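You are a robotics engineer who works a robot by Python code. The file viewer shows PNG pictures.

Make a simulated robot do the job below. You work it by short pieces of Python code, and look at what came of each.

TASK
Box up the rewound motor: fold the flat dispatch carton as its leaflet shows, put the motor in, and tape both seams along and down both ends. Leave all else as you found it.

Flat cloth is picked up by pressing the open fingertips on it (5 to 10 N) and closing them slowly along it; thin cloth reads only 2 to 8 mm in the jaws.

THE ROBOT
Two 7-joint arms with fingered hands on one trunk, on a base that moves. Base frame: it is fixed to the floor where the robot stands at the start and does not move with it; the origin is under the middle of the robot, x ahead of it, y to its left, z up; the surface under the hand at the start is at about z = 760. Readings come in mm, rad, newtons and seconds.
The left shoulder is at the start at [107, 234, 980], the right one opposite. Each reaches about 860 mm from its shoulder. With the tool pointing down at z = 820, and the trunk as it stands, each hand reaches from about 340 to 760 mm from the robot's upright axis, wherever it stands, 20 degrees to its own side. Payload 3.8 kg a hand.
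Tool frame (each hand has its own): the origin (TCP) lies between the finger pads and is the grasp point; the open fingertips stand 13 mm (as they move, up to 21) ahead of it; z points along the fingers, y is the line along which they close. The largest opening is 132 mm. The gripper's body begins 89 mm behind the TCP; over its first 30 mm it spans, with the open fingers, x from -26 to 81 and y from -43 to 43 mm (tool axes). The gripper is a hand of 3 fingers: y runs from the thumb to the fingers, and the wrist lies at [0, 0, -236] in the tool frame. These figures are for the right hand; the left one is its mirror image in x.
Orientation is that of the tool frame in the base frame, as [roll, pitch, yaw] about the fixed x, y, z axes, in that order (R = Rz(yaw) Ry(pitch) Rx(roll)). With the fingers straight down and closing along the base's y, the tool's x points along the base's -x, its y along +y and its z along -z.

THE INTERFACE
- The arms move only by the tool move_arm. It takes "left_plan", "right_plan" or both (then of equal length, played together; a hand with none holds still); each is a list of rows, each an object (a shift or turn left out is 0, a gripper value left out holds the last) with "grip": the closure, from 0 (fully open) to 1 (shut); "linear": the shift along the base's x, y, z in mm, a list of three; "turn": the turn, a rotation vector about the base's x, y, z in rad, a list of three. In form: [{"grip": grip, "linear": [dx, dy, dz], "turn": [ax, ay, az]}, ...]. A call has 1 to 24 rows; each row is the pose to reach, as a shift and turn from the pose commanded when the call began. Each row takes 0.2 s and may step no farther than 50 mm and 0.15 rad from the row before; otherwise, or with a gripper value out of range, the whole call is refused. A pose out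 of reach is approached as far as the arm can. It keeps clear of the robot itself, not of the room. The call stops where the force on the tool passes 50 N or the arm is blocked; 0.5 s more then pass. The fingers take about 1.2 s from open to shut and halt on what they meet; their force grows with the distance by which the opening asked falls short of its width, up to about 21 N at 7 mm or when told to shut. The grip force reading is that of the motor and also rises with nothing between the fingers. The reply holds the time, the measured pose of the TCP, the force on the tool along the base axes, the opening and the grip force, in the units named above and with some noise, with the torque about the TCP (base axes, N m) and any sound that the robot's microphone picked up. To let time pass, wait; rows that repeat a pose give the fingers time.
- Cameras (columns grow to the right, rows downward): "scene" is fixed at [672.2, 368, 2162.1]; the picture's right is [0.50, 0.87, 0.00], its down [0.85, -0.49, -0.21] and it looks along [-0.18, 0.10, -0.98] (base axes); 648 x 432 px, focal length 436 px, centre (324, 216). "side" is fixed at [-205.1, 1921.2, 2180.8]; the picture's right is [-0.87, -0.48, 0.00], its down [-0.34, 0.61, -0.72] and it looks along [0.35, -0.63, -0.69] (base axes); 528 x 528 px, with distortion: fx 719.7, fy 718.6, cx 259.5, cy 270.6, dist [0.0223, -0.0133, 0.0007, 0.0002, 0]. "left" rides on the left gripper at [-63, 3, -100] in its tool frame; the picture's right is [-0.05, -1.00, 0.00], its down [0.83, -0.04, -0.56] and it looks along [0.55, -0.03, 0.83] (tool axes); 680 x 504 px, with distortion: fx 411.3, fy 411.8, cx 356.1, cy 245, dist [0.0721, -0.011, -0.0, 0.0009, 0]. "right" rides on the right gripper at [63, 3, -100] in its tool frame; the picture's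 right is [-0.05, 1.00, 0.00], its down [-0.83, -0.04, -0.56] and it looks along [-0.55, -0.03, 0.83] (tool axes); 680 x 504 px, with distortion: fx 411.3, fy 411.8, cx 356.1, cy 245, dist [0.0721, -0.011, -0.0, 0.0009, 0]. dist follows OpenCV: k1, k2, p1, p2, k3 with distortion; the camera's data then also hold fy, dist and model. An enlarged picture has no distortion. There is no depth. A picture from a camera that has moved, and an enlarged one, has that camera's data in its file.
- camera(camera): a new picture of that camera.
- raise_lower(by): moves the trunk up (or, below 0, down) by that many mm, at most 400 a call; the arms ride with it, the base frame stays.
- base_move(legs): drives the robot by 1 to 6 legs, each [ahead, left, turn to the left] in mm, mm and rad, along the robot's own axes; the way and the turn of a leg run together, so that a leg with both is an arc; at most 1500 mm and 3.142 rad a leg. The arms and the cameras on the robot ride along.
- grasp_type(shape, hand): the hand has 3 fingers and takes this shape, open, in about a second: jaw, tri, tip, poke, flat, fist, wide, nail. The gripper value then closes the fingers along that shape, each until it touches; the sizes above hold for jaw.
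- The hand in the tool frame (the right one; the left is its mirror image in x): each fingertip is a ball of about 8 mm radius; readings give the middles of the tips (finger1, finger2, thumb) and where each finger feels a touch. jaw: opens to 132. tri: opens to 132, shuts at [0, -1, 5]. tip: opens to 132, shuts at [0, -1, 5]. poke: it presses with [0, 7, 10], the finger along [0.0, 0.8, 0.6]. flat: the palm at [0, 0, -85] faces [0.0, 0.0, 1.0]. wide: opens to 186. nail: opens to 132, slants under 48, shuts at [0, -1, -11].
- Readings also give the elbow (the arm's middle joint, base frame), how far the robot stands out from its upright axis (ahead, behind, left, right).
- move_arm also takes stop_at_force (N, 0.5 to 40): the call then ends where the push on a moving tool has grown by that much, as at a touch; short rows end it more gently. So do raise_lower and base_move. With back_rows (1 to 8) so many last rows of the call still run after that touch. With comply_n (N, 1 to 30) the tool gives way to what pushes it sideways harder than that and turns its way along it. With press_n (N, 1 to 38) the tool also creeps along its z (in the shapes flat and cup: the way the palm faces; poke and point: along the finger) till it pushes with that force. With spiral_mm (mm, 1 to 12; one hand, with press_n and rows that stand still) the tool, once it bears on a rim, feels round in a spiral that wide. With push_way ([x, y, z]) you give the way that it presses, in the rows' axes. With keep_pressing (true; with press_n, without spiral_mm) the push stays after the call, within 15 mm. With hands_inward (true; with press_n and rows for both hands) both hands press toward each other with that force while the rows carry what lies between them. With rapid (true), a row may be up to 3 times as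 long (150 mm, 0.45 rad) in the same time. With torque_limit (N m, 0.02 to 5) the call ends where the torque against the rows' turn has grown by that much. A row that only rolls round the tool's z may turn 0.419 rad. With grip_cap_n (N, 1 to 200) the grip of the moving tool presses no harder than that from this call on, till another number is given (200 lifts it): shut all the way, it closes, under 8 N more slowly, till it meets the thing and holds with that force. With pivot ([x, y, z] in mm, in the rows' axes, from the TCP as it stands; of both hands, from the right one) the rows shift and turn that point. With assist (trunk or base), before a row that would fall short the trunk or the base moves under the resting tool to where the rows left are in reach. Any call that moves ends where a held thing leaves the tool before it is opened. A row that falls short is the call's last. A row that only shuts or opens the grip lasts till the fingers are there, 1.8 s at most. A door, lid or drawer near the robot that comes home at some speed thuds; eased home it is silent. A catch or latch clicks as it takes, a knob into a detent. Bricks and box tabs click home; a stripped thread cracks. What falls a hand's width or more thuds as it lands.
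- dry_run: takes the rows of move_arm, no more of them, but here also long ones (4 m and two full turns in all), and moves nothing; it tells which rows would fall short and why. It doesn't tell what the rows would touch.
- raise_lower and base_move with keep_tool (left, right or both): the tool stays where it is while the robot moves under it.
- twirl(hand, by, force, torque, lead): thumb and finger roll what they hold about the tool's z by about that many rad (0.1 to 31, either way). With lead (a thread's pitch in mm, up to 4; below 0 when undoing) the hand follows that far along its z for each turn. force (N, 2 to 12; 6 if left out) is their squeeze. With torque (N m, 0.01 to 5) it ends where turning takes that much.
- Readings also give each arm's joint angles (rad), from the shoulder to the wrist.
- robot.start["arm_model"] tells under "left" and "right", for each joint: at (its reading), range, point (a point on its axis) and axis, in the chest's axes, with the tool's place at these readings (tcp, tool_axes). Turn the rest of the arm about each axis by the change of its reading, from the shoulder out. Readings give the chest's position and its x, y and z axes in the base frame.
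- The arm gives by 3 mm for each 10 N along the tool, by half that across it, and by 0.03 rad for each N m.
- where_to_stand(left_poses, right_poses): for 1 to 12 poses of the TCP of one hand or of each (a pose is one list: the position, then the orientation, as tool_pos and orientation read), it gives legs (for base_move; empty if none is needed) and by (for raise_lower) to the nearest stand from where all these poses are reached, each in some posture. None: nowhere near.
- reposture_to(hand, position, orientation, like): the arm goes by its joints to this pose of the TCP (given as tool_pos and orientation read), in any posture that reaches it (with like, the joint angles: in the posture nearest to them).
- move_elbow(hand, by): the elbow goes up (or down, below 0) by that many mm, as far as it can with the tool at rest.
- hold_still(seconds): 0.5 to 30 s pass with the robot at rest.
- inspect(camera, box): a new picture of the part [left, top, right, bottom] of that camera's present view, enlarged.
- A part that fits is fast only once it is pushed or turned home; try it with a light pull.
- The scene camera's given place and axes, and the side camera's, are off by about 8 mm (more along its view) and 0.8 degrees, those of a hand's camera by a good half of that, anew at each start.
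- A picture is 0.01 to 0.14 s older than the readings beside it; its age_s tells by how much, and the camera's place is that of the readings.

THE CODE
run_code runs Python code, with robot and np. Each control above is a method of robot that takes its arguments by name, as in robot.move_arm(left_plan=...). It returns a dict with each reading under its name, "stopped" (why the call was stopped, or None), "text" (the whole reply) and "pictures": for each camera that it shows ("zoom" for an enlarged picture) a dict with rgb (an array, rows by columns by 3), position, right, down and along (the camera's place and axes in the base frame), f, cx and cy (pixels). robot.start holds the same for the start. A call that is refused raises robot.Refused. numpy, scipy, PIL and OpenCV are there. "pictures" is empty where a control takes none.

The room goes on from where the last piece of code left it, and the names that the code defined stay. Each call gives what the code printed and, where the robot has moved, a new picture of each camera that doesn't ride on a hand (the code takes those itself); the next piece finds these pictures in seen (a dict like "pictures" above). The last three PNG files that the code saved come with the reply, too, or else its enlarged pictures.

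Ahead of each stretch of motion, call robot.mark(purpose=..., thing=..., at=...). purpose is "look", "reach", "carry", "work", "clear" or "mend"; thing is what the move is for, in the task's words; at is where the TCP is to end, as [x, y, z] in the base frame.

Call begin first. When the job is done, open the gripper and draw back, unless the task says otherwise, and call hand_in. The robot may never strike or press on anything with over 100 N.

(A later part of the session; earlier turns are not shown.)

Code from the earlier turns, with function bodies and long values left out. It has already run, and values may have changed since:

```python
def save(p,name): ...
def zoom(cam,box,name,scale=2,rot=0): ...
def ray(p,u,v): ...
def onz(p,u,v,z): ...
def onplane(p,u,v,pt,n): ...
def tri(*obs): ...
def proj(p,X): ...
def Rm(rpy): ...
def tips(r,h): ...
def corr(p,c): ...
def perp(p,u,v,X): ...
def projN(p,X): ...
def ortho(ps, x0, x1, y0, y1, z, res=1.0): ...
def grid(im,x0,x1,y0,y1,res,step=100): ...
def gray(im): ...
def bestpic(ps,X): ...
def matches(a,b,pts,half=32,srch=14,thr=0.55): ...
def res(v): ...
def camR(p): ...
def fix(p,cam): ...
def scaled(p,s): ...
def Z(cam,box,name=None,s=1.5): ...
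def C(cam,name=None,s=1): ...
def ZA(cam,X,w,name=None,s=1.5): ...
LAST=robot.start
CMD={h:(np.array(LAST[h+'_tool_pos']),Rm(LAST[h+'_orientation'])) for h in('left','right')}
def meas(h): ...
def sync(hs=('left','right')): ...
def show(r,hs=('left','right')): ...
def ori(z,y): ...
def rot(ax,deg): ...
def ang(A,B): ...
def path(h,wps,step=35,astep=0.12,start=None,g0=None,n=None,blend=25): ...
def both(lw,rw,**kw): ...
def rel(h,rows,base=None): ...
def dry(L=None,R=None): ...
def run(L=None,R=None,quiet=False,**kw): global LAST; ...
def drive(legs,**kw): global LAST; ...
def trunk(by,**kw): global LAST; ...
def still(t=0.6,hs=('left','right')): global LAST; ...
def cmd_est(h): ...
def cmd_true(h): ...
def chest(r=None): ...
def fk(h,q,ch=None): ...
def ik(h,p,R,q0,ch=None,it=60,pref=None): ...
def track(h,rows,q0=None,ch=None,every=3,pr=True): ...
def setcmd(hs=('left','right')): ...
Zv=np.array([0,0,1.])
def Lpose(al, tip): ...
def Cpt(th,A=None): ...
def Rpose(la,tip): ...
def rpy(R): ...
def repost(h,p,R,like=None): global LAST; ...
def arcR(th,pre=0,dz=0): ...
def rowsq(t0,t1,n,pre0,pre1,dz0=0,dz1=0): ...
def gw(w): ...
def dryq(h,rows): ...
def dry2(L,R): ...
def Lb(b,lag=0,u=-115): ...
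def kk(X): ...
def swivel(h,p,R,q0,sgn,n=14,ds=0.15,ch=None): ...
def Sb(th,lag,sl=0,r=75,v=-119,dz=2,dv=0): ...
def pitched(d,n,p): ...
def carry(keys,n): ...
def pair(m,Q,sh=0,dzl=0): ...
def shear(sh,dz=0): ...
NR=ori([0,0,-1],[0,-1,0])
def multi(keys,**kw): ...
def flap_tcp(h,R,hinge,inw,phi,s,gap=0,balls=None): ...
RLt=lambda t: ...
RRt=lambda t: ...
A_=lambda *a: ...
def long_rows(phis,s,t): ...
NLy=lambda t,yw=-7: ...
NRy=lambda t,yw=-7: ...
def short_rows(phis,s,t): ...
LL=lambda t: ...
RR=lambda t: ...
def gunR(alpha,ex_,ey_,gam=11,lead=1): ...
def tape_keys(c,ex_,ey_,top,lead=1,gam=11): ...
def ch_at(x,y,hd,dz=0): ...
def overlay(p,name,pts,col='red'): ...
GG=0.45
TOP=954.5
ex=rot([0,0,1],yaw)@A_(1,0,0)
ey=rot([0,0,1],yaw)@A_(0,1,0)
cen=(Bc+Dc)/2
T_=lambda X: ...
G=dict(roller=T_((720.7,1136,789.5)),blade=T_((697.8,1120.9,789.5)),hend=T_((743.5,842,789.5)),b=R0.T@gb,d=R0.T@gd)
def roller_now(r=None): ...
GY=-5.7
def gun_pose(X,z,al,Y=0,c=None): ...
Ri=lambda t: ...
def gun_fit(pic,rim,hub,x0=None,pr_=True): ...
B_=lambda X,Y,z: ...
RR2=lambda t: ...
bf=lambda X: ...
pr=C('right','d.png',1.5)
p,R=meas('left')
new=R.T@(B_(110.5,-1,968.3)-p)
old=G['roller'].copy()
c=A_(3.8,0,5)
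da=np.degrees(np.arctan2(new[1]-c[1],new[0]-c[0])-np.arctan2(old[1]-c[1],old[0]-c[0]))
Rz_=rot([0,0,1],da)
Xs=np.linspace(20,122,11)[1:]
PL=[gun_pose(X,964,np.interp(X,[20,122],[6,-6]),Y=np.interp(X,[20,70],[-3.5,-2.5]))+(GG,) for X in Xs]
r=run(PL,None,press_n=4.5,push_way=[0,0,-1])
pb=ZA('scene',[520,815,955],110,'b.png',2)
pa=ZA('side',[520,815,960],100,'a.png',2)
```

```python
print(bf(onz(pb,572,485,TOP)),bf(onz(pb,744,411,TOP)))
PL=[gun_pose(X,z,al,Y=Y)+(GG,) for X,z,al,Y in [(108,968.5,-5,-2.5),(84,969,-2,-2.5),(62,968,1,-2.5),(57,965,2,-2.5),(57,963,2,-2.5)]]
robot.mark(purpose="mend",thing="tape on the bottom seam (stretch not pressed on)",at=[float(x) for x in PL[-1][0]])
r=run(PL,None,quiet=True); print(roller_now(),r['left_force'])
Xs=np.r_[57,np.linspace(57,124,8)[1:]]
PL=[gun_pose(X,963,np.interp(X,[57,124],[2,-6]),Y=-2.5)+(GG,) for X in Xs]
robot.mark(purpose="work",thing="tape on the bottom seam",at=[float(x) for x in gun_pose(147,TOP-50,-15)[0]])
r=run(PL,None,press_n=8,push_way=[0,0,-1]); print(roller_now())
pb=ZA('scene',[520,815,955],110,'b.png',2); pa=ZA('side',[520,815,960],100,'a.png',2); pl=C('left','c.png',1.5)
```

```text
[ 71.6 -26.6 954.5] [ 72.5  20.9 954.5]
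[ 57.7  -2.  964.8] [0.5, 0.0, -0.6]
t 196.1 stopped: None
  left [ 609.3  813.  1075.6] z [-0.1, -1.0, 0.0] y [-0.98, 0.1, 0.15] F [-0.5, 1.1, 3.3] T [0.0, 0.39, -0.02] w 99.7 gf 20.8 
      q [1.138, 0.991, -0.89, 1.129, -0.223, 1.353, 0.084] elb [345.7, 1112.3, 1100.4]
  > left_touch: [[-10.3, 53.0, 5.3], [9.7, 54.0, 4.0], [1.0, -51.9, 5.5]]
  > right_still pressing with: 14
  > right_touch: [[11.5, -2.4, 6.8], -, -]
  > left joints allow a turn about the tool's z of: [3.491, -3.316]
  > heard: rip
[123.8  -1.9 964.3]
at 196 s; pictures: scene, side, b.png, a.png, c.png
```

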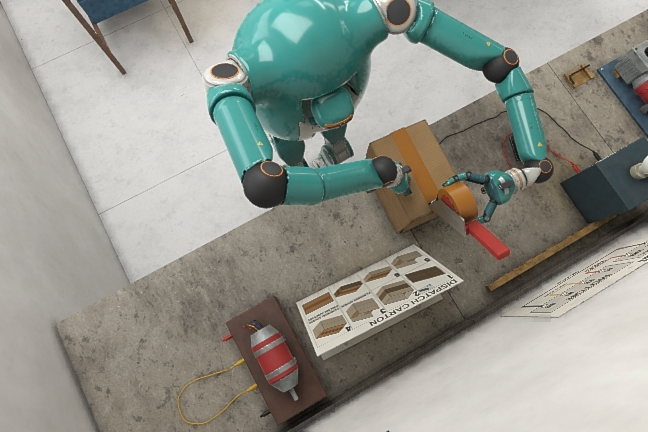

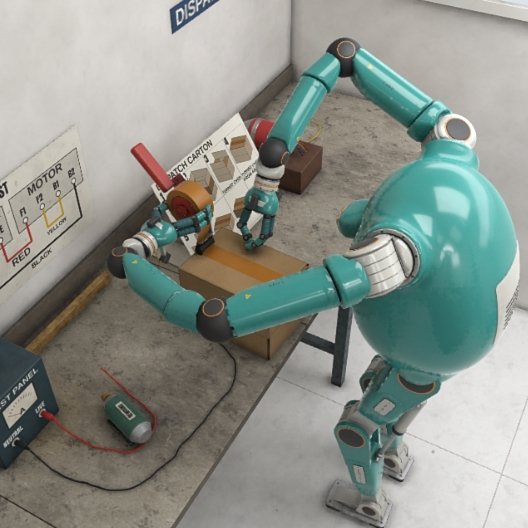

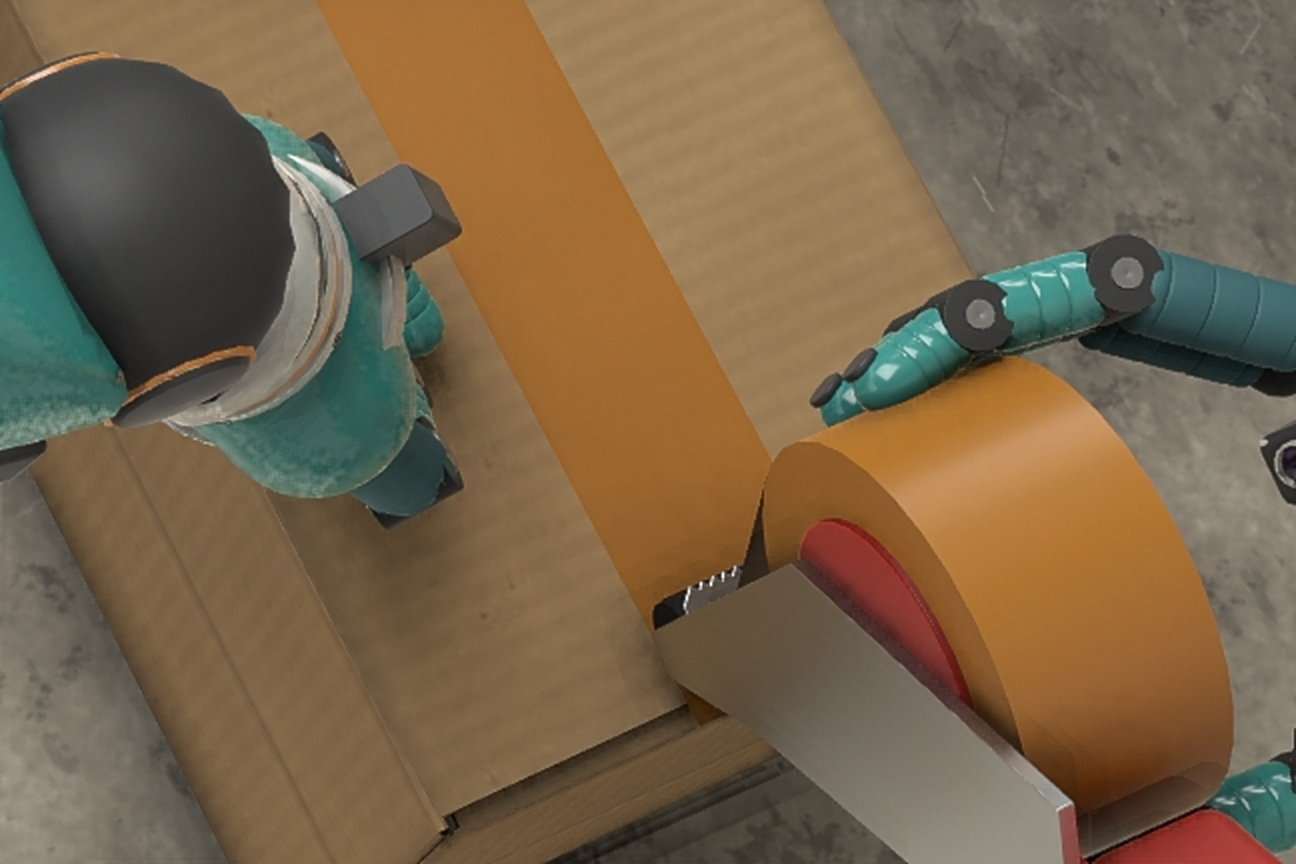

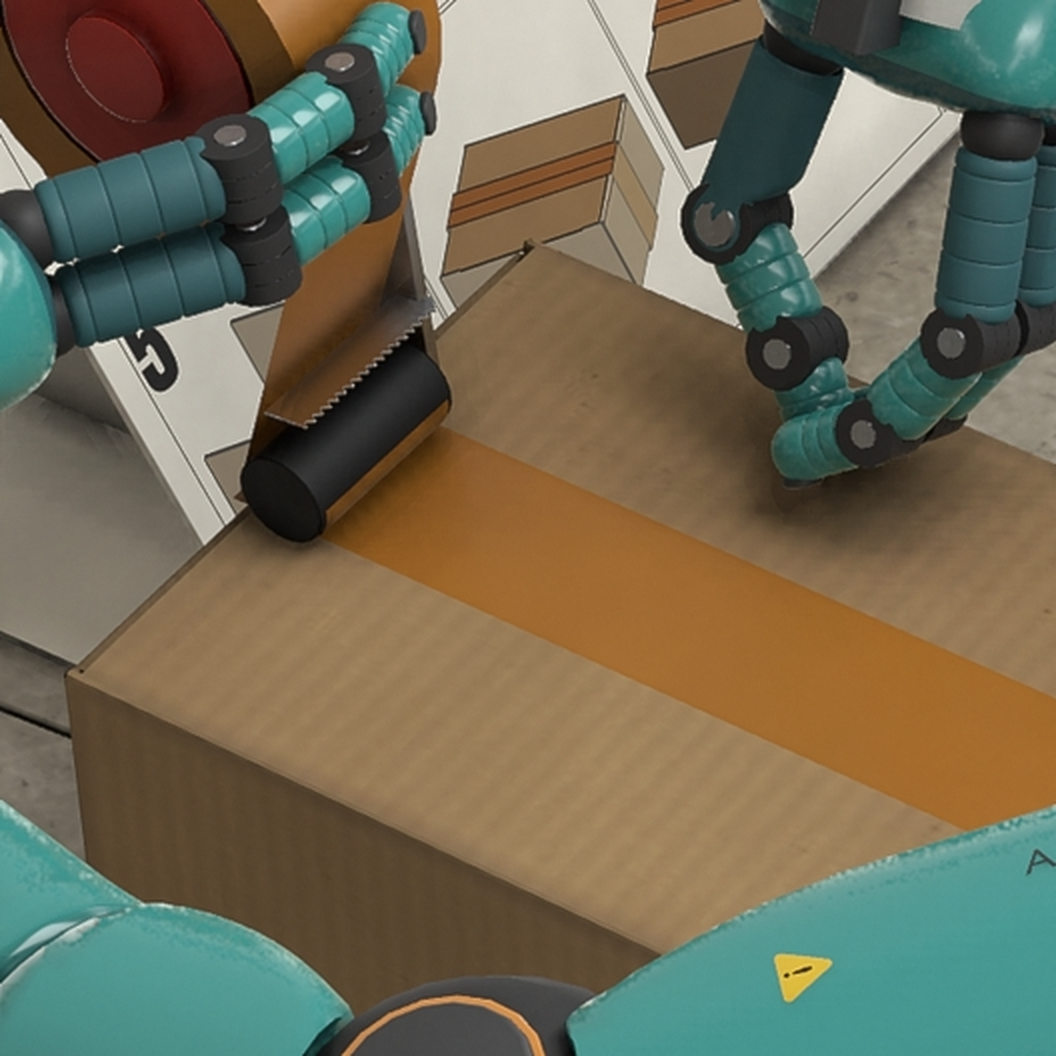

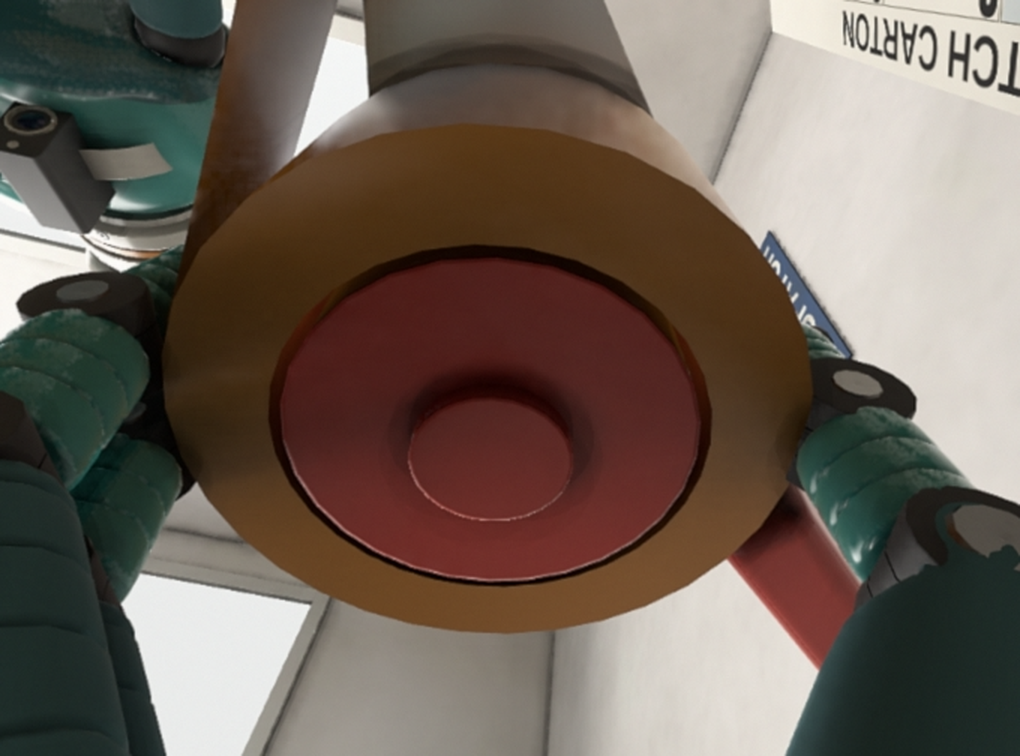

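```python
setcmd(('right',))
PR=[(B_(25,-62,974),RR2(26),1.),(B_(22,-54,981),RR2(21),1.),(B_(14,-32,982),RR2(13),1.),(B_(6,-10,978),RR2(5),1.),(B_(2,-3,969),RR2(0),1.),(B_(2,-3,962),RR2(0),1.)]
print(dryq('right',PR))
robot.mark(purpose="work",thing="carton (hold it on the seam)",at=[float(x) for x in PR[-1][0]])
r=run(None,PR,quiet=True)
p=CMD['right'][0]; r=run(None,[(p,RR2(0),1.)]*3,press_n=15,push_way=[0,0,-1],keep_pressing=True); show(r,('left',))
pb=ZA('scene',[520,815,955],130,'b.png',2)
print(roller_now())
K=[gun_pose(*k,Y=-2)+(GG,) for k in [(132,963,-8),(140,958,-11),(142,950,-13),(142,TOP-55,-14)]]
print(dryq('left',K))
```

```text
every row is in reach
t 198.6 stopped: None
  right [452.  821.2 964.9] z [0.0, -0.01, -1.0] y [-1.0, 0.08, -0.0] F [-0.7, -2.0, 17.2] T [-0.02, -0.01, -0.02] w 0.0 gf 21.9 
      q [2.243, 0.18, -1.813, 1.356, -0.963, 1.126, 1.491] elb [384.9, 555.4, 1316.6]
  > left_mean force: [0.66, 0.39, 3.3]
  > left_touch: [[-9.8, 51.1, 4.7], [9.7, 54.0, 6.0], [0.7, -51.5, 5.6]]
  > right_mean force: [-1.23, -1.52, 12.73]
  > right_still pressing with: 15
  > right joints allow a turn about the tool's z of: [2.269, -4.538]
t 198.6 stopped: None
  left [ 609.2  813.4 1075.1] z [-0.1, -1.0, 0.0] y [-0.98, 0.09, 0.15] F [1.2, -0.1, 3.6] T [-0.01, 0.23, 0.0] w 99.7 gf 21.4 
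      q [1.136, 0.991, -0.89, 1.127, -0.223, 1.353, 0.079] elb [338.1, 1113.4, 1103.9]
  > left_mean force: [0.66, 0.39, 3.3]
  > left_touch: [[-9.8, 51.1, 4.7], [9.7, 54.0, 6.0], [0.7, -51.5, 5.6]]
  > right_mean force: [-1.23, -1.52, 12.73]
  > right_still pressing with: 15
  > right joints allow a turn about the tool's z of: [2.269, -4.538]
[124.4  -1.6 963.6]
every row is in reach
at 199 s; pictures: scene, side, b.png
```

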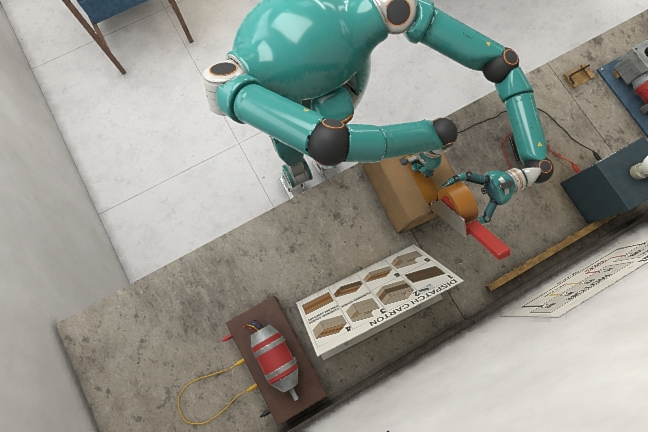

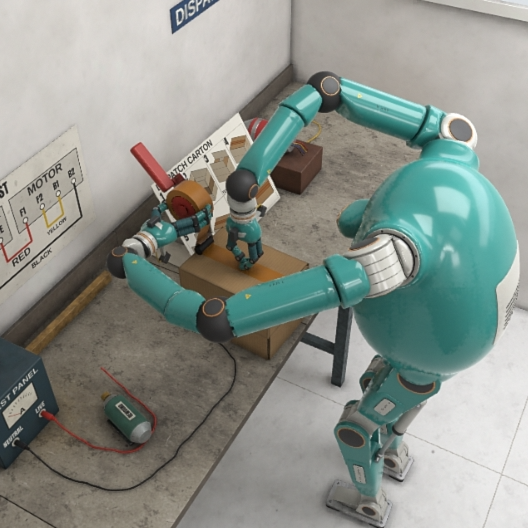

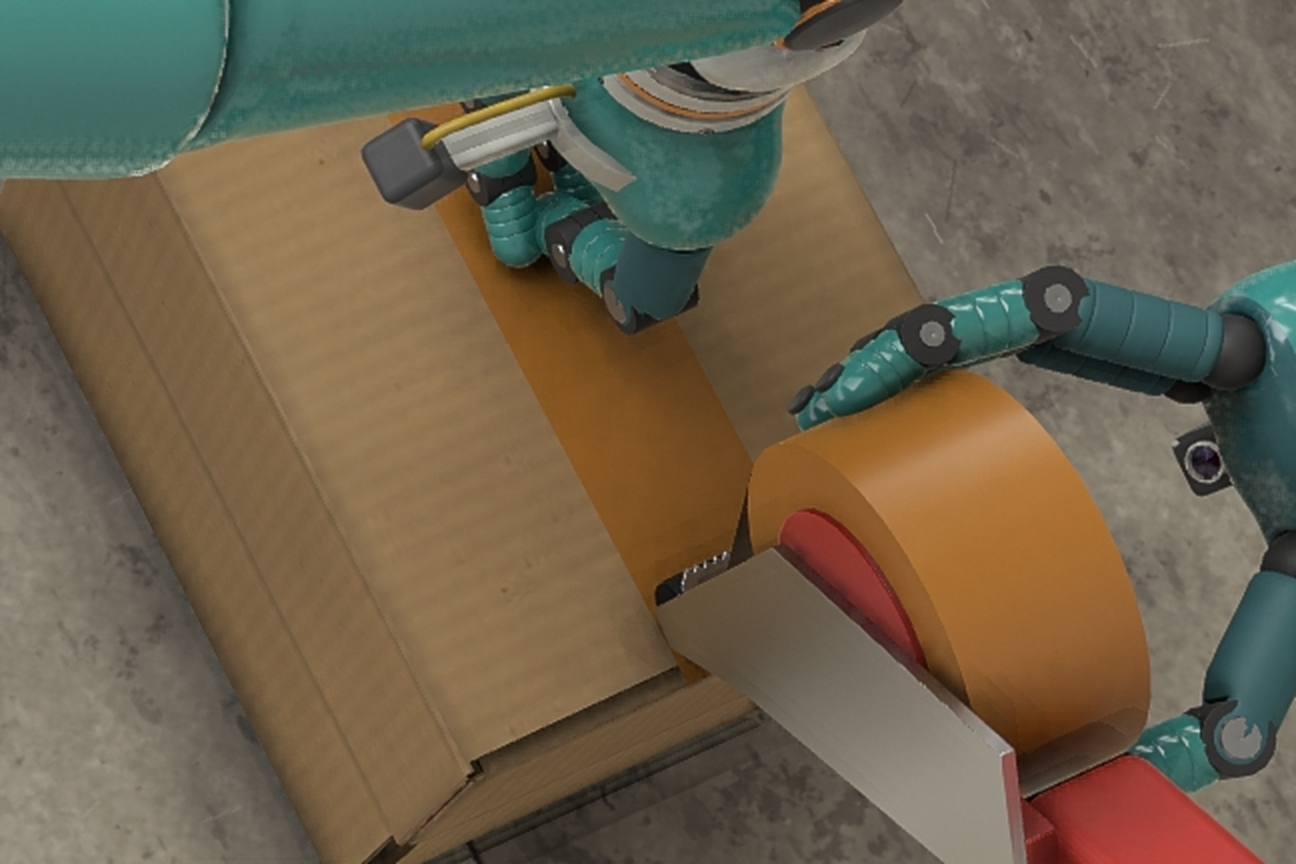

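```python
PL=[gun_pose(*k,Y=-2)+(GG,) for k in [(130,962,-7),(135,960.5,-9),(138,957,-11),(139.5,952,-12),(139.5,947,-13)]]
robot.mark(purpose="work",thing="tape on the bottom seam (down the far end)",at=[float(x) for x in gun_pose(147,TOP-55,-14)[0]])
r=run(PL,None); print(roller_now())
if not r['stopped']:
    PL=[gun_pose(139.5,z,-14,Y=-2)+(GG,) for z in (946,940,932,924,916,908,902,899)]
    r=run(PL,None,press_n=7.5,push_way=[float(x) for x in -ex]); print(roller_now()); show(r,('right',))
pb=ZA('scene',[560,815,930],130,'b.png',2); pa=ZA('side',[560,815,940],120,'a.png',2); pl=C('left','c.png',1.5)
```

```text
t 199.8 stopped: None
  left [ 637.   811.4 1052.6] z [-0.1, -1.0, -0.0] y [-0.96, 0.09, 0.27] F [-1.1, -0.1, -0.1] T [0.0, 0.38, -0.01] w 98.1 gf 20.9 
      q [1.204, 0.874, -0.942, 0.89, -0.237, 1.457, 0.154] elb [365.2, 1081.4, 1095.6]
  > left_touch: [[-9.2, 48.3, 5.6], [11.9, 54.0, 5.2], [1.1, -50.8, 5.1]]
  > right_still pressing with: 15
  > left joints allow a turn about the tool's z of: [3.316, -3.142]
[138.3  -0.5 946.3]
t 201.9 stopped: None
  left [ 627.2  809.3 1011.7] z [-0.1, -1.0, 0.01] y [-0.94, 0.09, 0.32] F [2.6, -0.1, 16.4] T [0.06, 1.73, -0.02] w 95.1 gf 20.9 
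      q [1.141, 0.836, -0.951, 0.855, -0.239, 1.473, 0.122] elb [360.8, 1073.6, 1076.1]
  > left_touch: [[-11.5, 52.3, 4.9], [8.4, 50.6, 5.1], [3.4, -51.4, 5.7]]
  > right_still pressing with: 15
  > left joints allow a turn about the tool's z of: [3.316, -3.142]
  > heard: rip, rip
[123.7  -4.9 907.9]
t 201.9 stopped: None
  right [452.  821.1 964.8] z [0.0, -0.0, -1.0] y [-1.0, 0.08, -0.0] F [-0.8, 0.0, 17.3] T [-0.02, 0.0, -0.01] w 0.0 gf 21.2 
      q [2.241, 0.18, -1.815, 1.354, -0.963, 1.124, 1.489] elb [385.2, 555.3, 1316.7]
  > left_touch: [[-11.5, 52.3, 4.9], [8.4, 50.6, 5.1], [3.4, -51.4, 5.7]]
  > right_still pressing with: 15
  > left joints allow a turn about the tool's z of: [3.316, -3.142]
  > heard: rip, rip
at 202 s; pictures: scene, side, b.png, a.png, c.png
```

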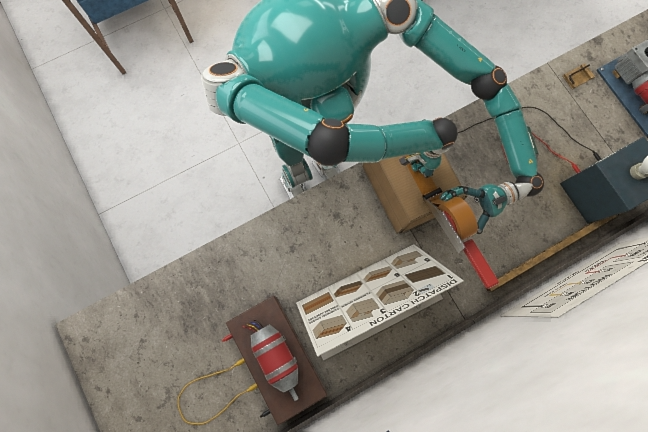

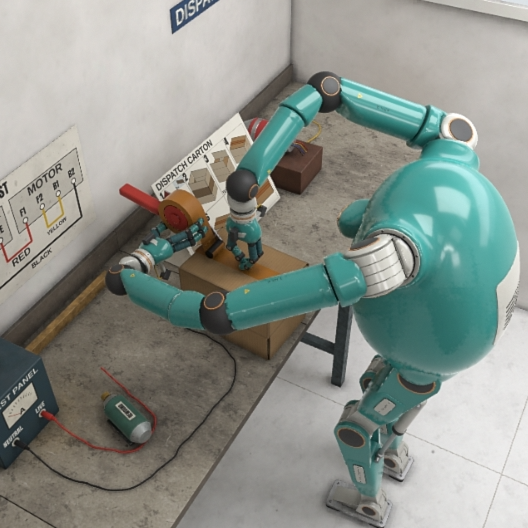

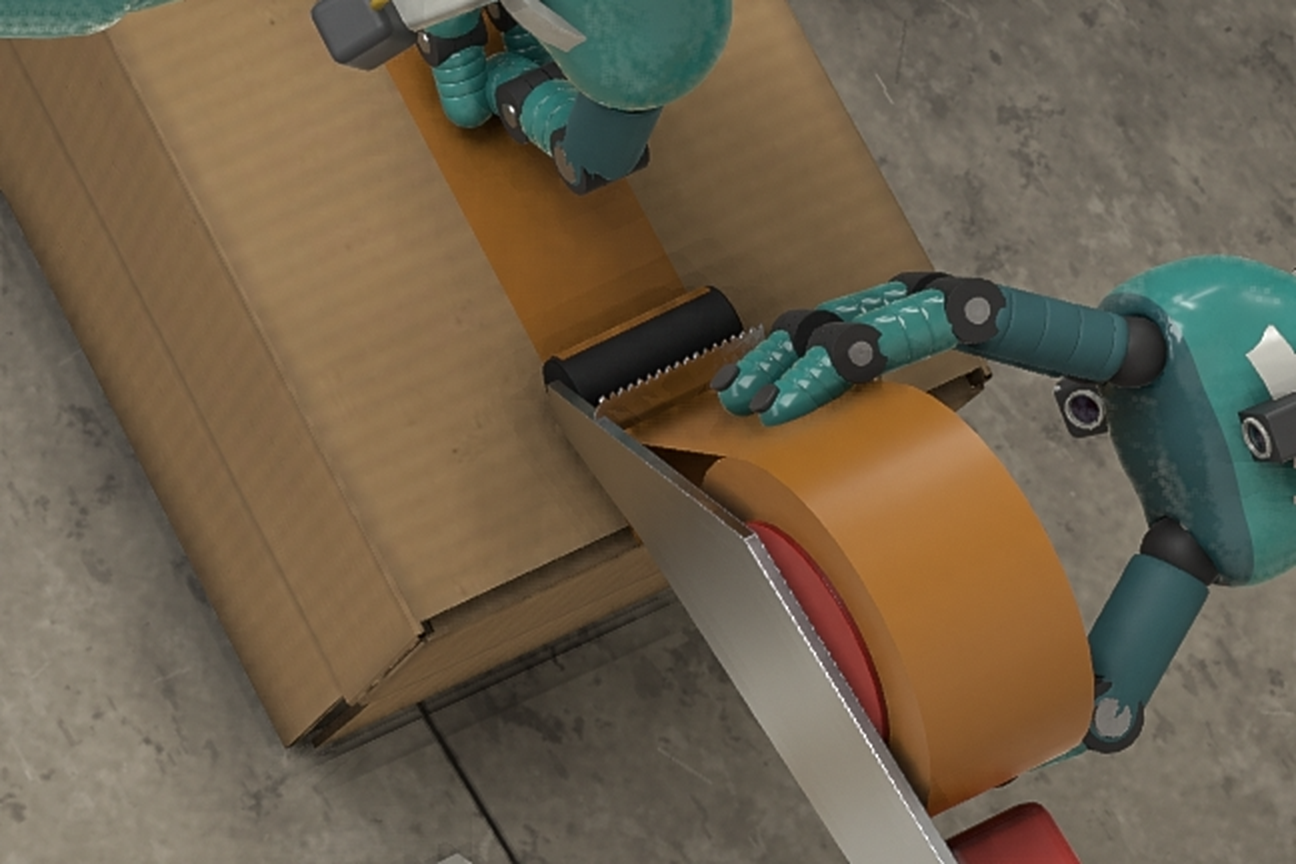

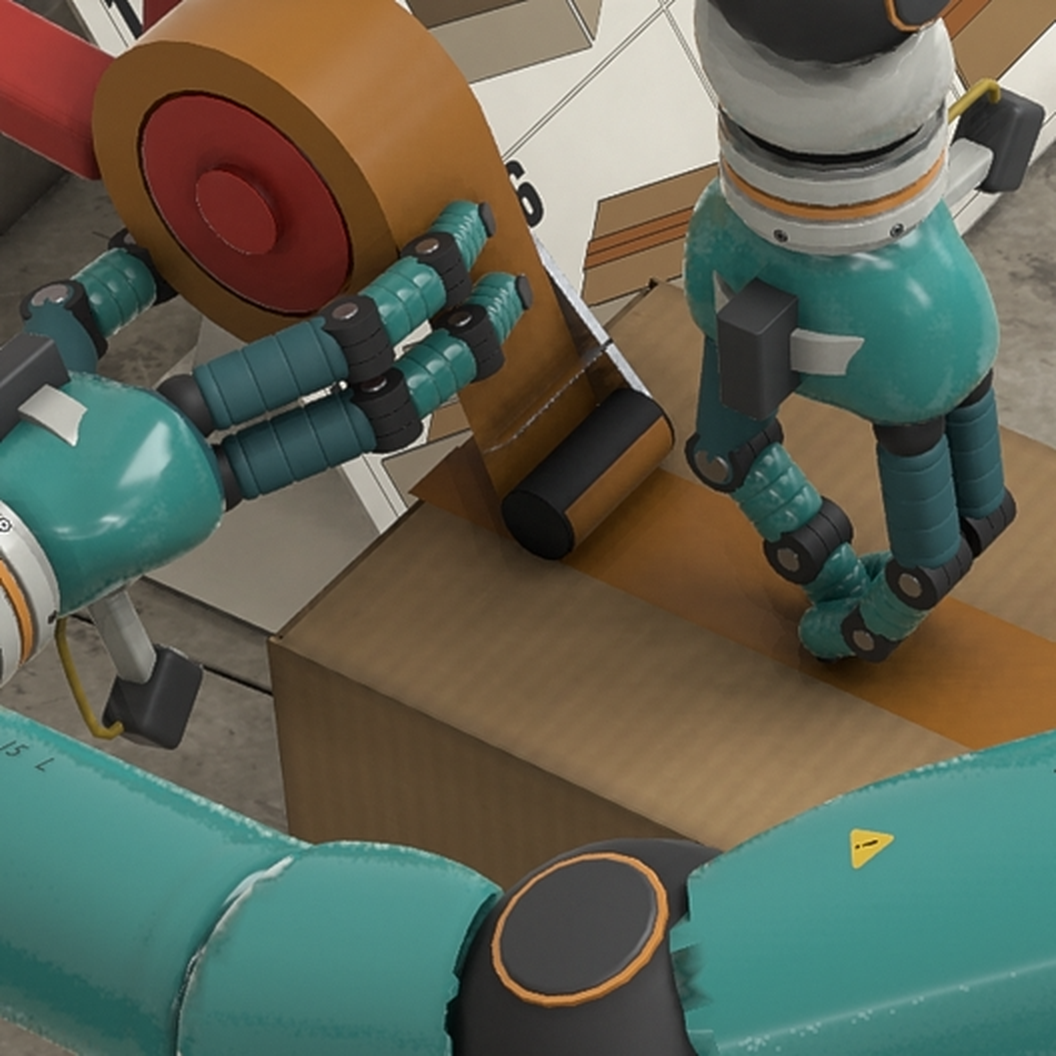

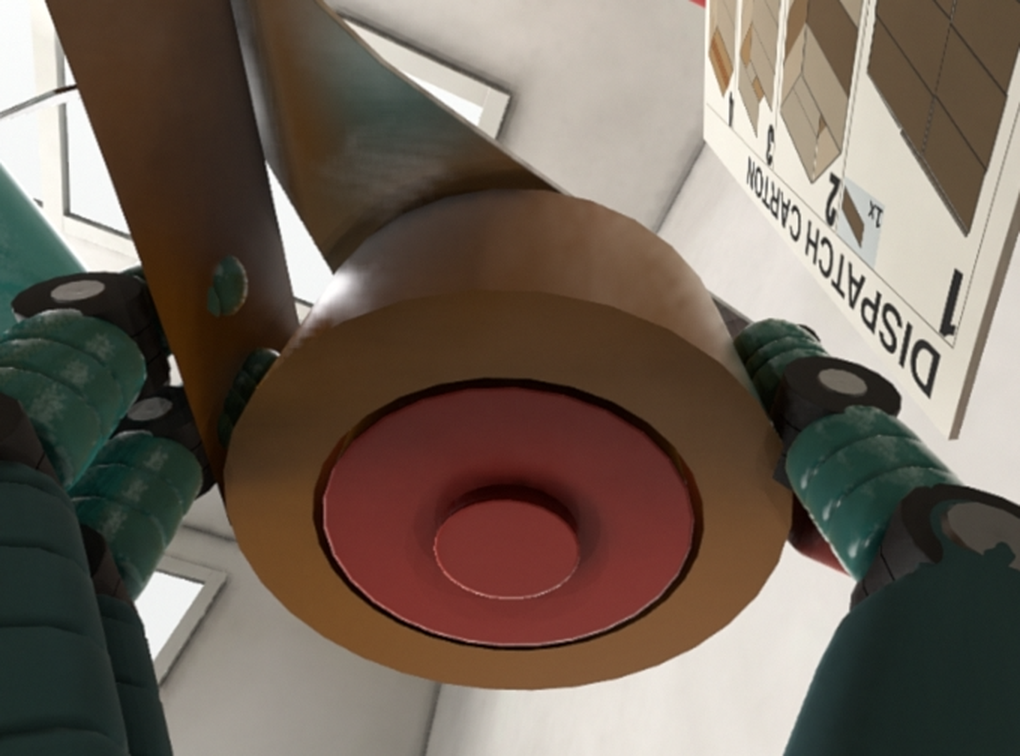

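```python
x=gun_fit(pl,[(224,480),(790,510),(500,290),(530,689),(320,328),(700,345),(290,595),(740,610)],[(434,545),(580,548),(505,499),(508,598)])
p,R=meas('left'); n=R@A_(x[3],x[4],-1); n/=np.linalg.norm(n); rc=p+R@x[:3]; print('roll face centre',bf(rc),'normal',n.round(3), 'TCP',bf(p))
print('roll face by side cam',[bf(onplane(pa,244,203,cen+ey*Y,ey)) for Y in (18,22,26)])
print('roller face',[bf(onplane(pa,537,524,cen+ey*Y,ey)) for Y in (18,22,26)])
print('blade ends',bf(tri((pa,612,341),(pb,597,405))[0]),bf(tri((pa,492,448),(pb,763,326))[0]))
print('roller top-left end',bf(onz(pb,728,312,967)),'right',bf(onz(pb,562,385,967)))
print(tips(LAST,'left').round(1), LAST['left_fingertips'])
```

```text
centre [ 28.9  -4.2 -17.9] tilt [-1.8  2.8] rms 0.92
roll face centre [ 190.3   17.9 1037.6] normal [ 0.  1. -0.] TCP [ 176.9   -0.  1011.7]
roll face by side cam [array([ 191.6,   18. , 1037.6]), array([ 188.,   22., 1042.]), array([ 184.3,   26. , 1046.5])]
roller face [array([ 94.6,  18. , 963.3]), array([ 91.4,  22. , 968.1]), array([ 88.1,  26. , 972.8])]
blade ends [102.3 -31.9 991.8] [102.6  22.2 991.4]
roller top-left end [ 89.9  23.4 967. ] right [ 89.3 -29.9 967. ]
[[ 567.4  810.2 1018.4]
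 [ 580.2  807.1 1039.9]
 [ 678.6  798.5  994.5]] [[-12.5, 58.7, 4.9], [12.0, 53.1, 6.9], [0.1, -55.0, 5.7]]
at 202 s; pictures: none, as the robot has not moved
```

```python
def set_gun(roller_bf,al):
    p,R=meas('left'); a=np.radians(al); e=rot([0,0,1],GY)@A_(1,0,0)
    G['roller']=R.T@(B_(*roller_bf)-p); G['b']=R.T@(np.cos(a)*Zv-np.sin(a)*e); G['d']=R.T@(-np.cos(a)*e-np.sin(a)*Zv)
    G['blade']=G['roller']+26*G['b']+12*G['d']; print({k:v.round(2) for k,v in G.items()})
set_gun((91.3,-3.5,966.3),-44)
setcmd(('left',)); p,R=CMD['left']; print('cmd roller',bf(p+R@G['roller']),np.degrees(ang(R,meas('left')[1])))
PL=[gun_pose(92,z,-44,Y=-3)+(GG,) for z in (958,962,966,969)]
print([np.round(x[0]-p,1) for x in PL],[round(np.degrees(ang(R,x[1])),1) for x in PL])
robot.mark(purpose="mend",thing="tape gun (turned in the fingers)",at=[float(x) for x in PL[-1][0]])
r=run(PL,None); print(roller_now())
pb=ZA('scene',[560,815,930],130,'b.png',2); pa=ZA('side',[560,815,940],120,'a.png',2); pl=C('left','c.png',1.5)
```

```text
{'roller': array([-70.1,  66.8,   4.6]), 'blade': array([-41.5,  66.4,   4.9]), 'hend': array([ 137. , -132.3,    4.9]), 'b': array([ 0.9, -0.4,  0. ]), 'd': array([0.4, 0.9, 0. ])}
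cmd roller [ 93.5  -0.7 953. ] 2.975637430083708
[array([ 0.8, -2.3,  0.6]), array([ 0.8, -2.3,  4.6]), array([ 0.8, -2.3,  8.6]), array([ 0.8, -2.3, 11.6])] [np.float64(3.0), np.float64(3.0), np.float64(3.0), np.float64(3.0)]
t 203.2 stopped: None
  left [ 627.6  809.4 1015.6] z [-0.1, -1.0, -0.0] y [-0.94, 0.09, 0.32] F [-0.7, -0.1, -2.0] T [0.02, 0.22, 0.0] w 91.7 gf 21.2 
      q [1.147, 0.852, -0.951, 0.887, -0.244, 1.454, 0.147] elb [357.7, 1080.4, 1078.1]
  > left_touch: [[-10.6, 48.8, 5.0], [12.1, 46.8, 5.9], [2.8, -49.1, 4.9]]
  > right_still pressing with: 15
  > left joints allow a turn about the tool's z of: [3.316, -3.142]
[ 91.2  -2.8 971. ]
at 203 s; pictures: scene, side, b.png, a.png, c.png
```

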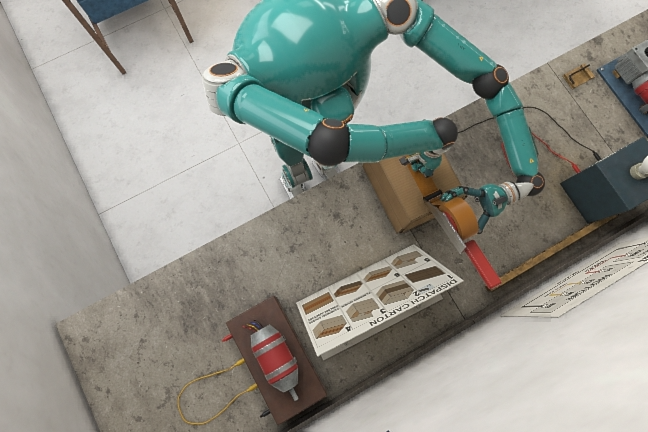

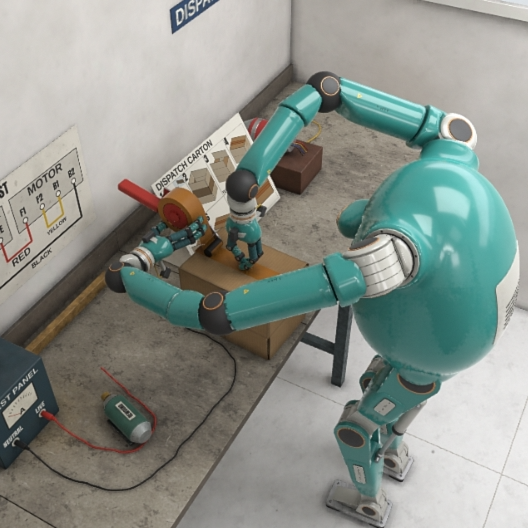

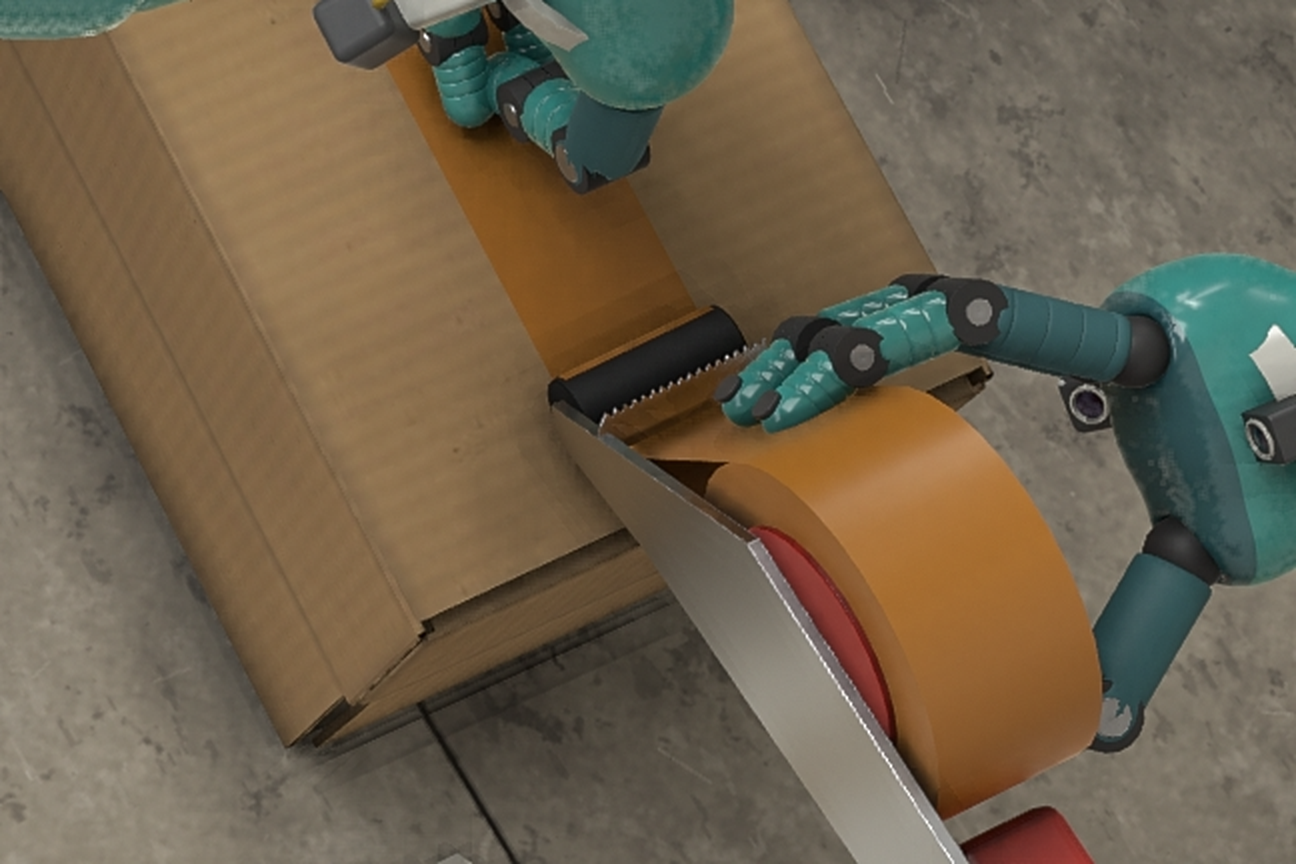

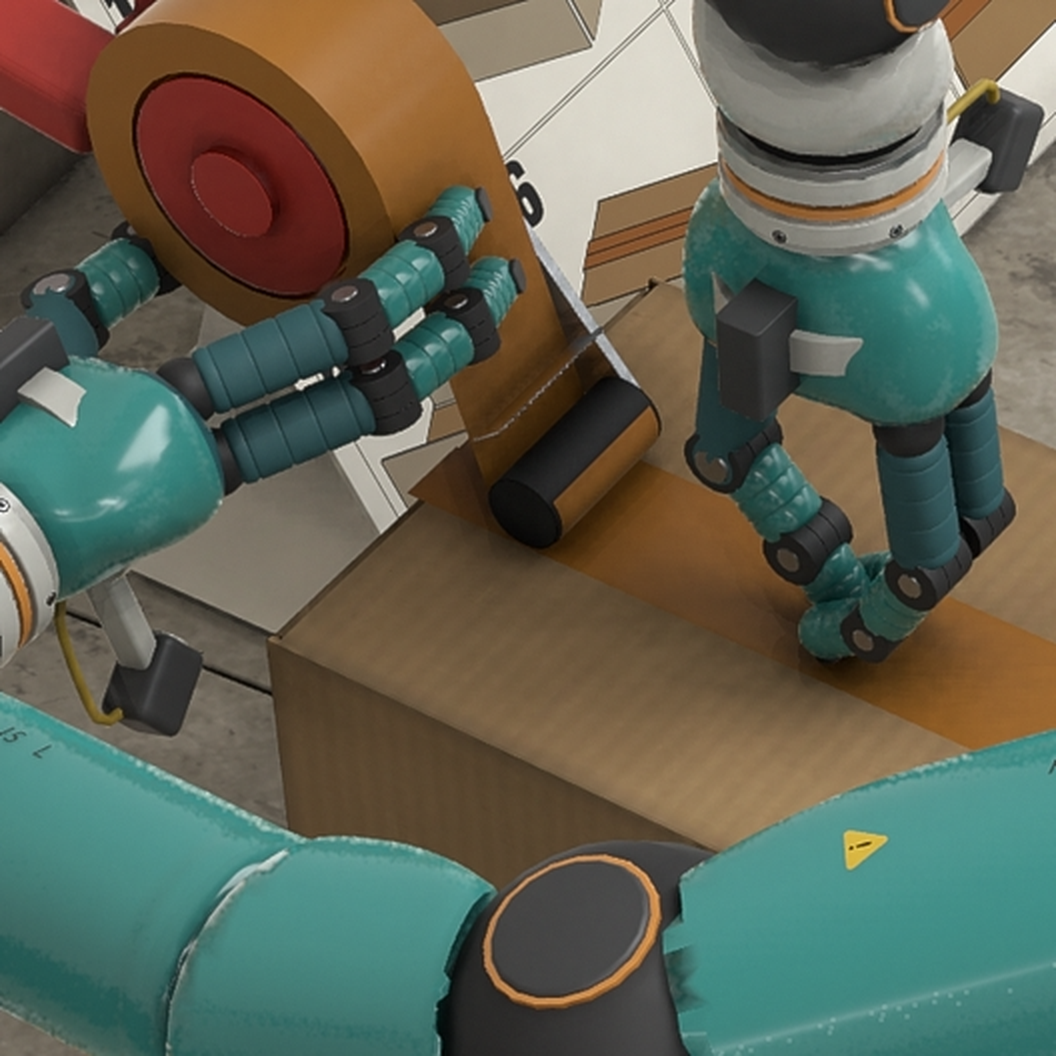

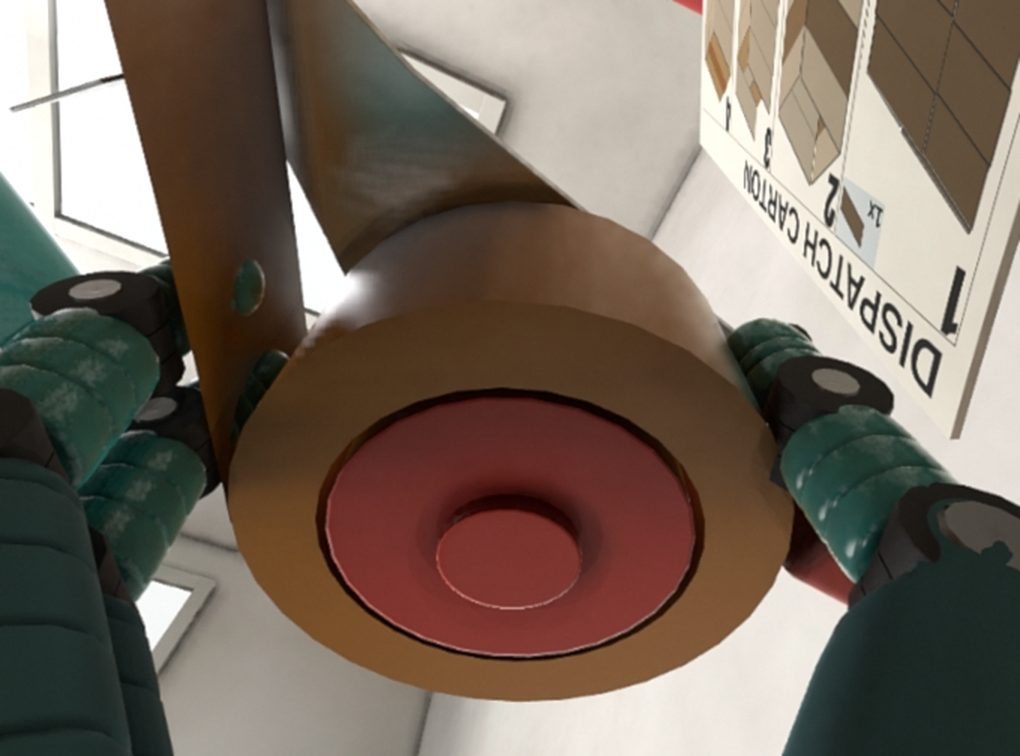

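```python
x=gun_fit(pl,[(229,490),(791,520),(500,301),(530,701),(320,342),(700,355),(295,608),(740,622)],[(436,556),(582,560),(507,509),(510,608)])
p,R=meas('left'); rc=p+R@x[:3]; print('roll face centre',bf(rc),[bf(onplane(pa,239,185,cen+ey*Y,ey)) for Y in (18,20)],'roller',bf(onplane(pa,523,514,cen+ey*22,ey)))
RC=bf(rc); NRb=rot([0,0,1],GY)@NR
setcmd(('right',))
tgt=B_(RC[0],RC[1]-26,RC[2]+38); pre=tgt+Zv*62-A_(55,15,0)
PR=path('right',[(B_(0,-4,985),RR2(0),1),(B_(5,-15,1070),rot([0,0,1],35)@RR2(0),0.8),(B_(45,-25,1140),rot([0,0,1],-15)@NRb,0.45),(pre,NRb,gw(92))],step=30,astep=0.14)
d=dryq('right',PR); print(len(PR),d,pre)
if d=='every row is in reach':
    robot.mark(purpose="mend",thing="tape gun (hold it for a new grip)",at=[float(v) for v in tgt])
    r=run(None,PR); cl=CMD['left']
    r=drive([[55,15,0]],keep_tool='left'); print(roller_now())
    pb=ZA('scene',[600,815,1000],150,'b.png',2); pa=ZA('side',[600,815,1040],130,'a.png',2); pr=C('right','d.png',1.5); pl=C('left','c.png',1.5)
```

```text
centre [ 30.4  -5.8 -17.3] tilt [-2.8  3. ] rms 0.89
roll face centre [ 193.    17.1 1042.5] [array([ 192.7,   18. , 1043.7]), array([ 190.9,   20. , 1045.9])] roller [ 96.2  22.  969.5]
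14 every row is in reach [ 587.6  784.2 1142.5]
t 206.7 stopped: None
  right [ 586.9  784.3 1142.1] z [0.0, -0.0, -1.0] y [-0.1, -1.0, 0.0] F [-0.7, -0.7, 0.3] T [0.0, 0.0, -0.01] w 90.6 gf 0.1 
      q [2.232, 0.038, -1.492, 0.347, -1.122, 1.792, -0.67] elb [368.6, 596.0, 1301.8]
  > left_touch: [[-10.5, 48.2, 4.6], [10.7, 47.3, 6.0], [3.5, -48.1, 4.4]]
  > right joints allow a turn about the tool's z of: [3.665, -2.269]
  > heard: rip
t 208.6 stopped: None
  left [ 627.2  810.  1015.7] z [-0.09, -1.0, -0.0] y [-0.94, 0.09, 0.33] F [-0.3, -0.6, 0.8] T [0.0, 0.43, 0.03] w 88.4 gf 20.9 
      q [1.005, 1.002, -0.915, 1.283, -0.225, 1.241, 0.159] elb [373.4, 1142.4, 1075.0]
  right [ 641.1  799.1 1143.2] z [0.0, -0.0, -1.0] y [-0.1, -1.0, 0.0] F [-0.2, 0.5, -0.8] T [-0.04, 0.03, 0.02] w 90.6 gf 0.0 
      q [2.232, 0.04, -1.492, 0.351, -1.122, 1.792, -0.668] elb [423.0, 612.4, 1302.8]
  > left_touch: [[-11.4, 49.4, 4.8], [11.1, 46.4, 6.7], [2.8, -48.5, 4.4]]
  base [127.5, 683.4, 0.003] chest [121.1, 679.9, 1175.0]
[ 90.4  -2.5 971.9]
at 209 s; pictures: scene, side, a.png, d.png, c.png
```

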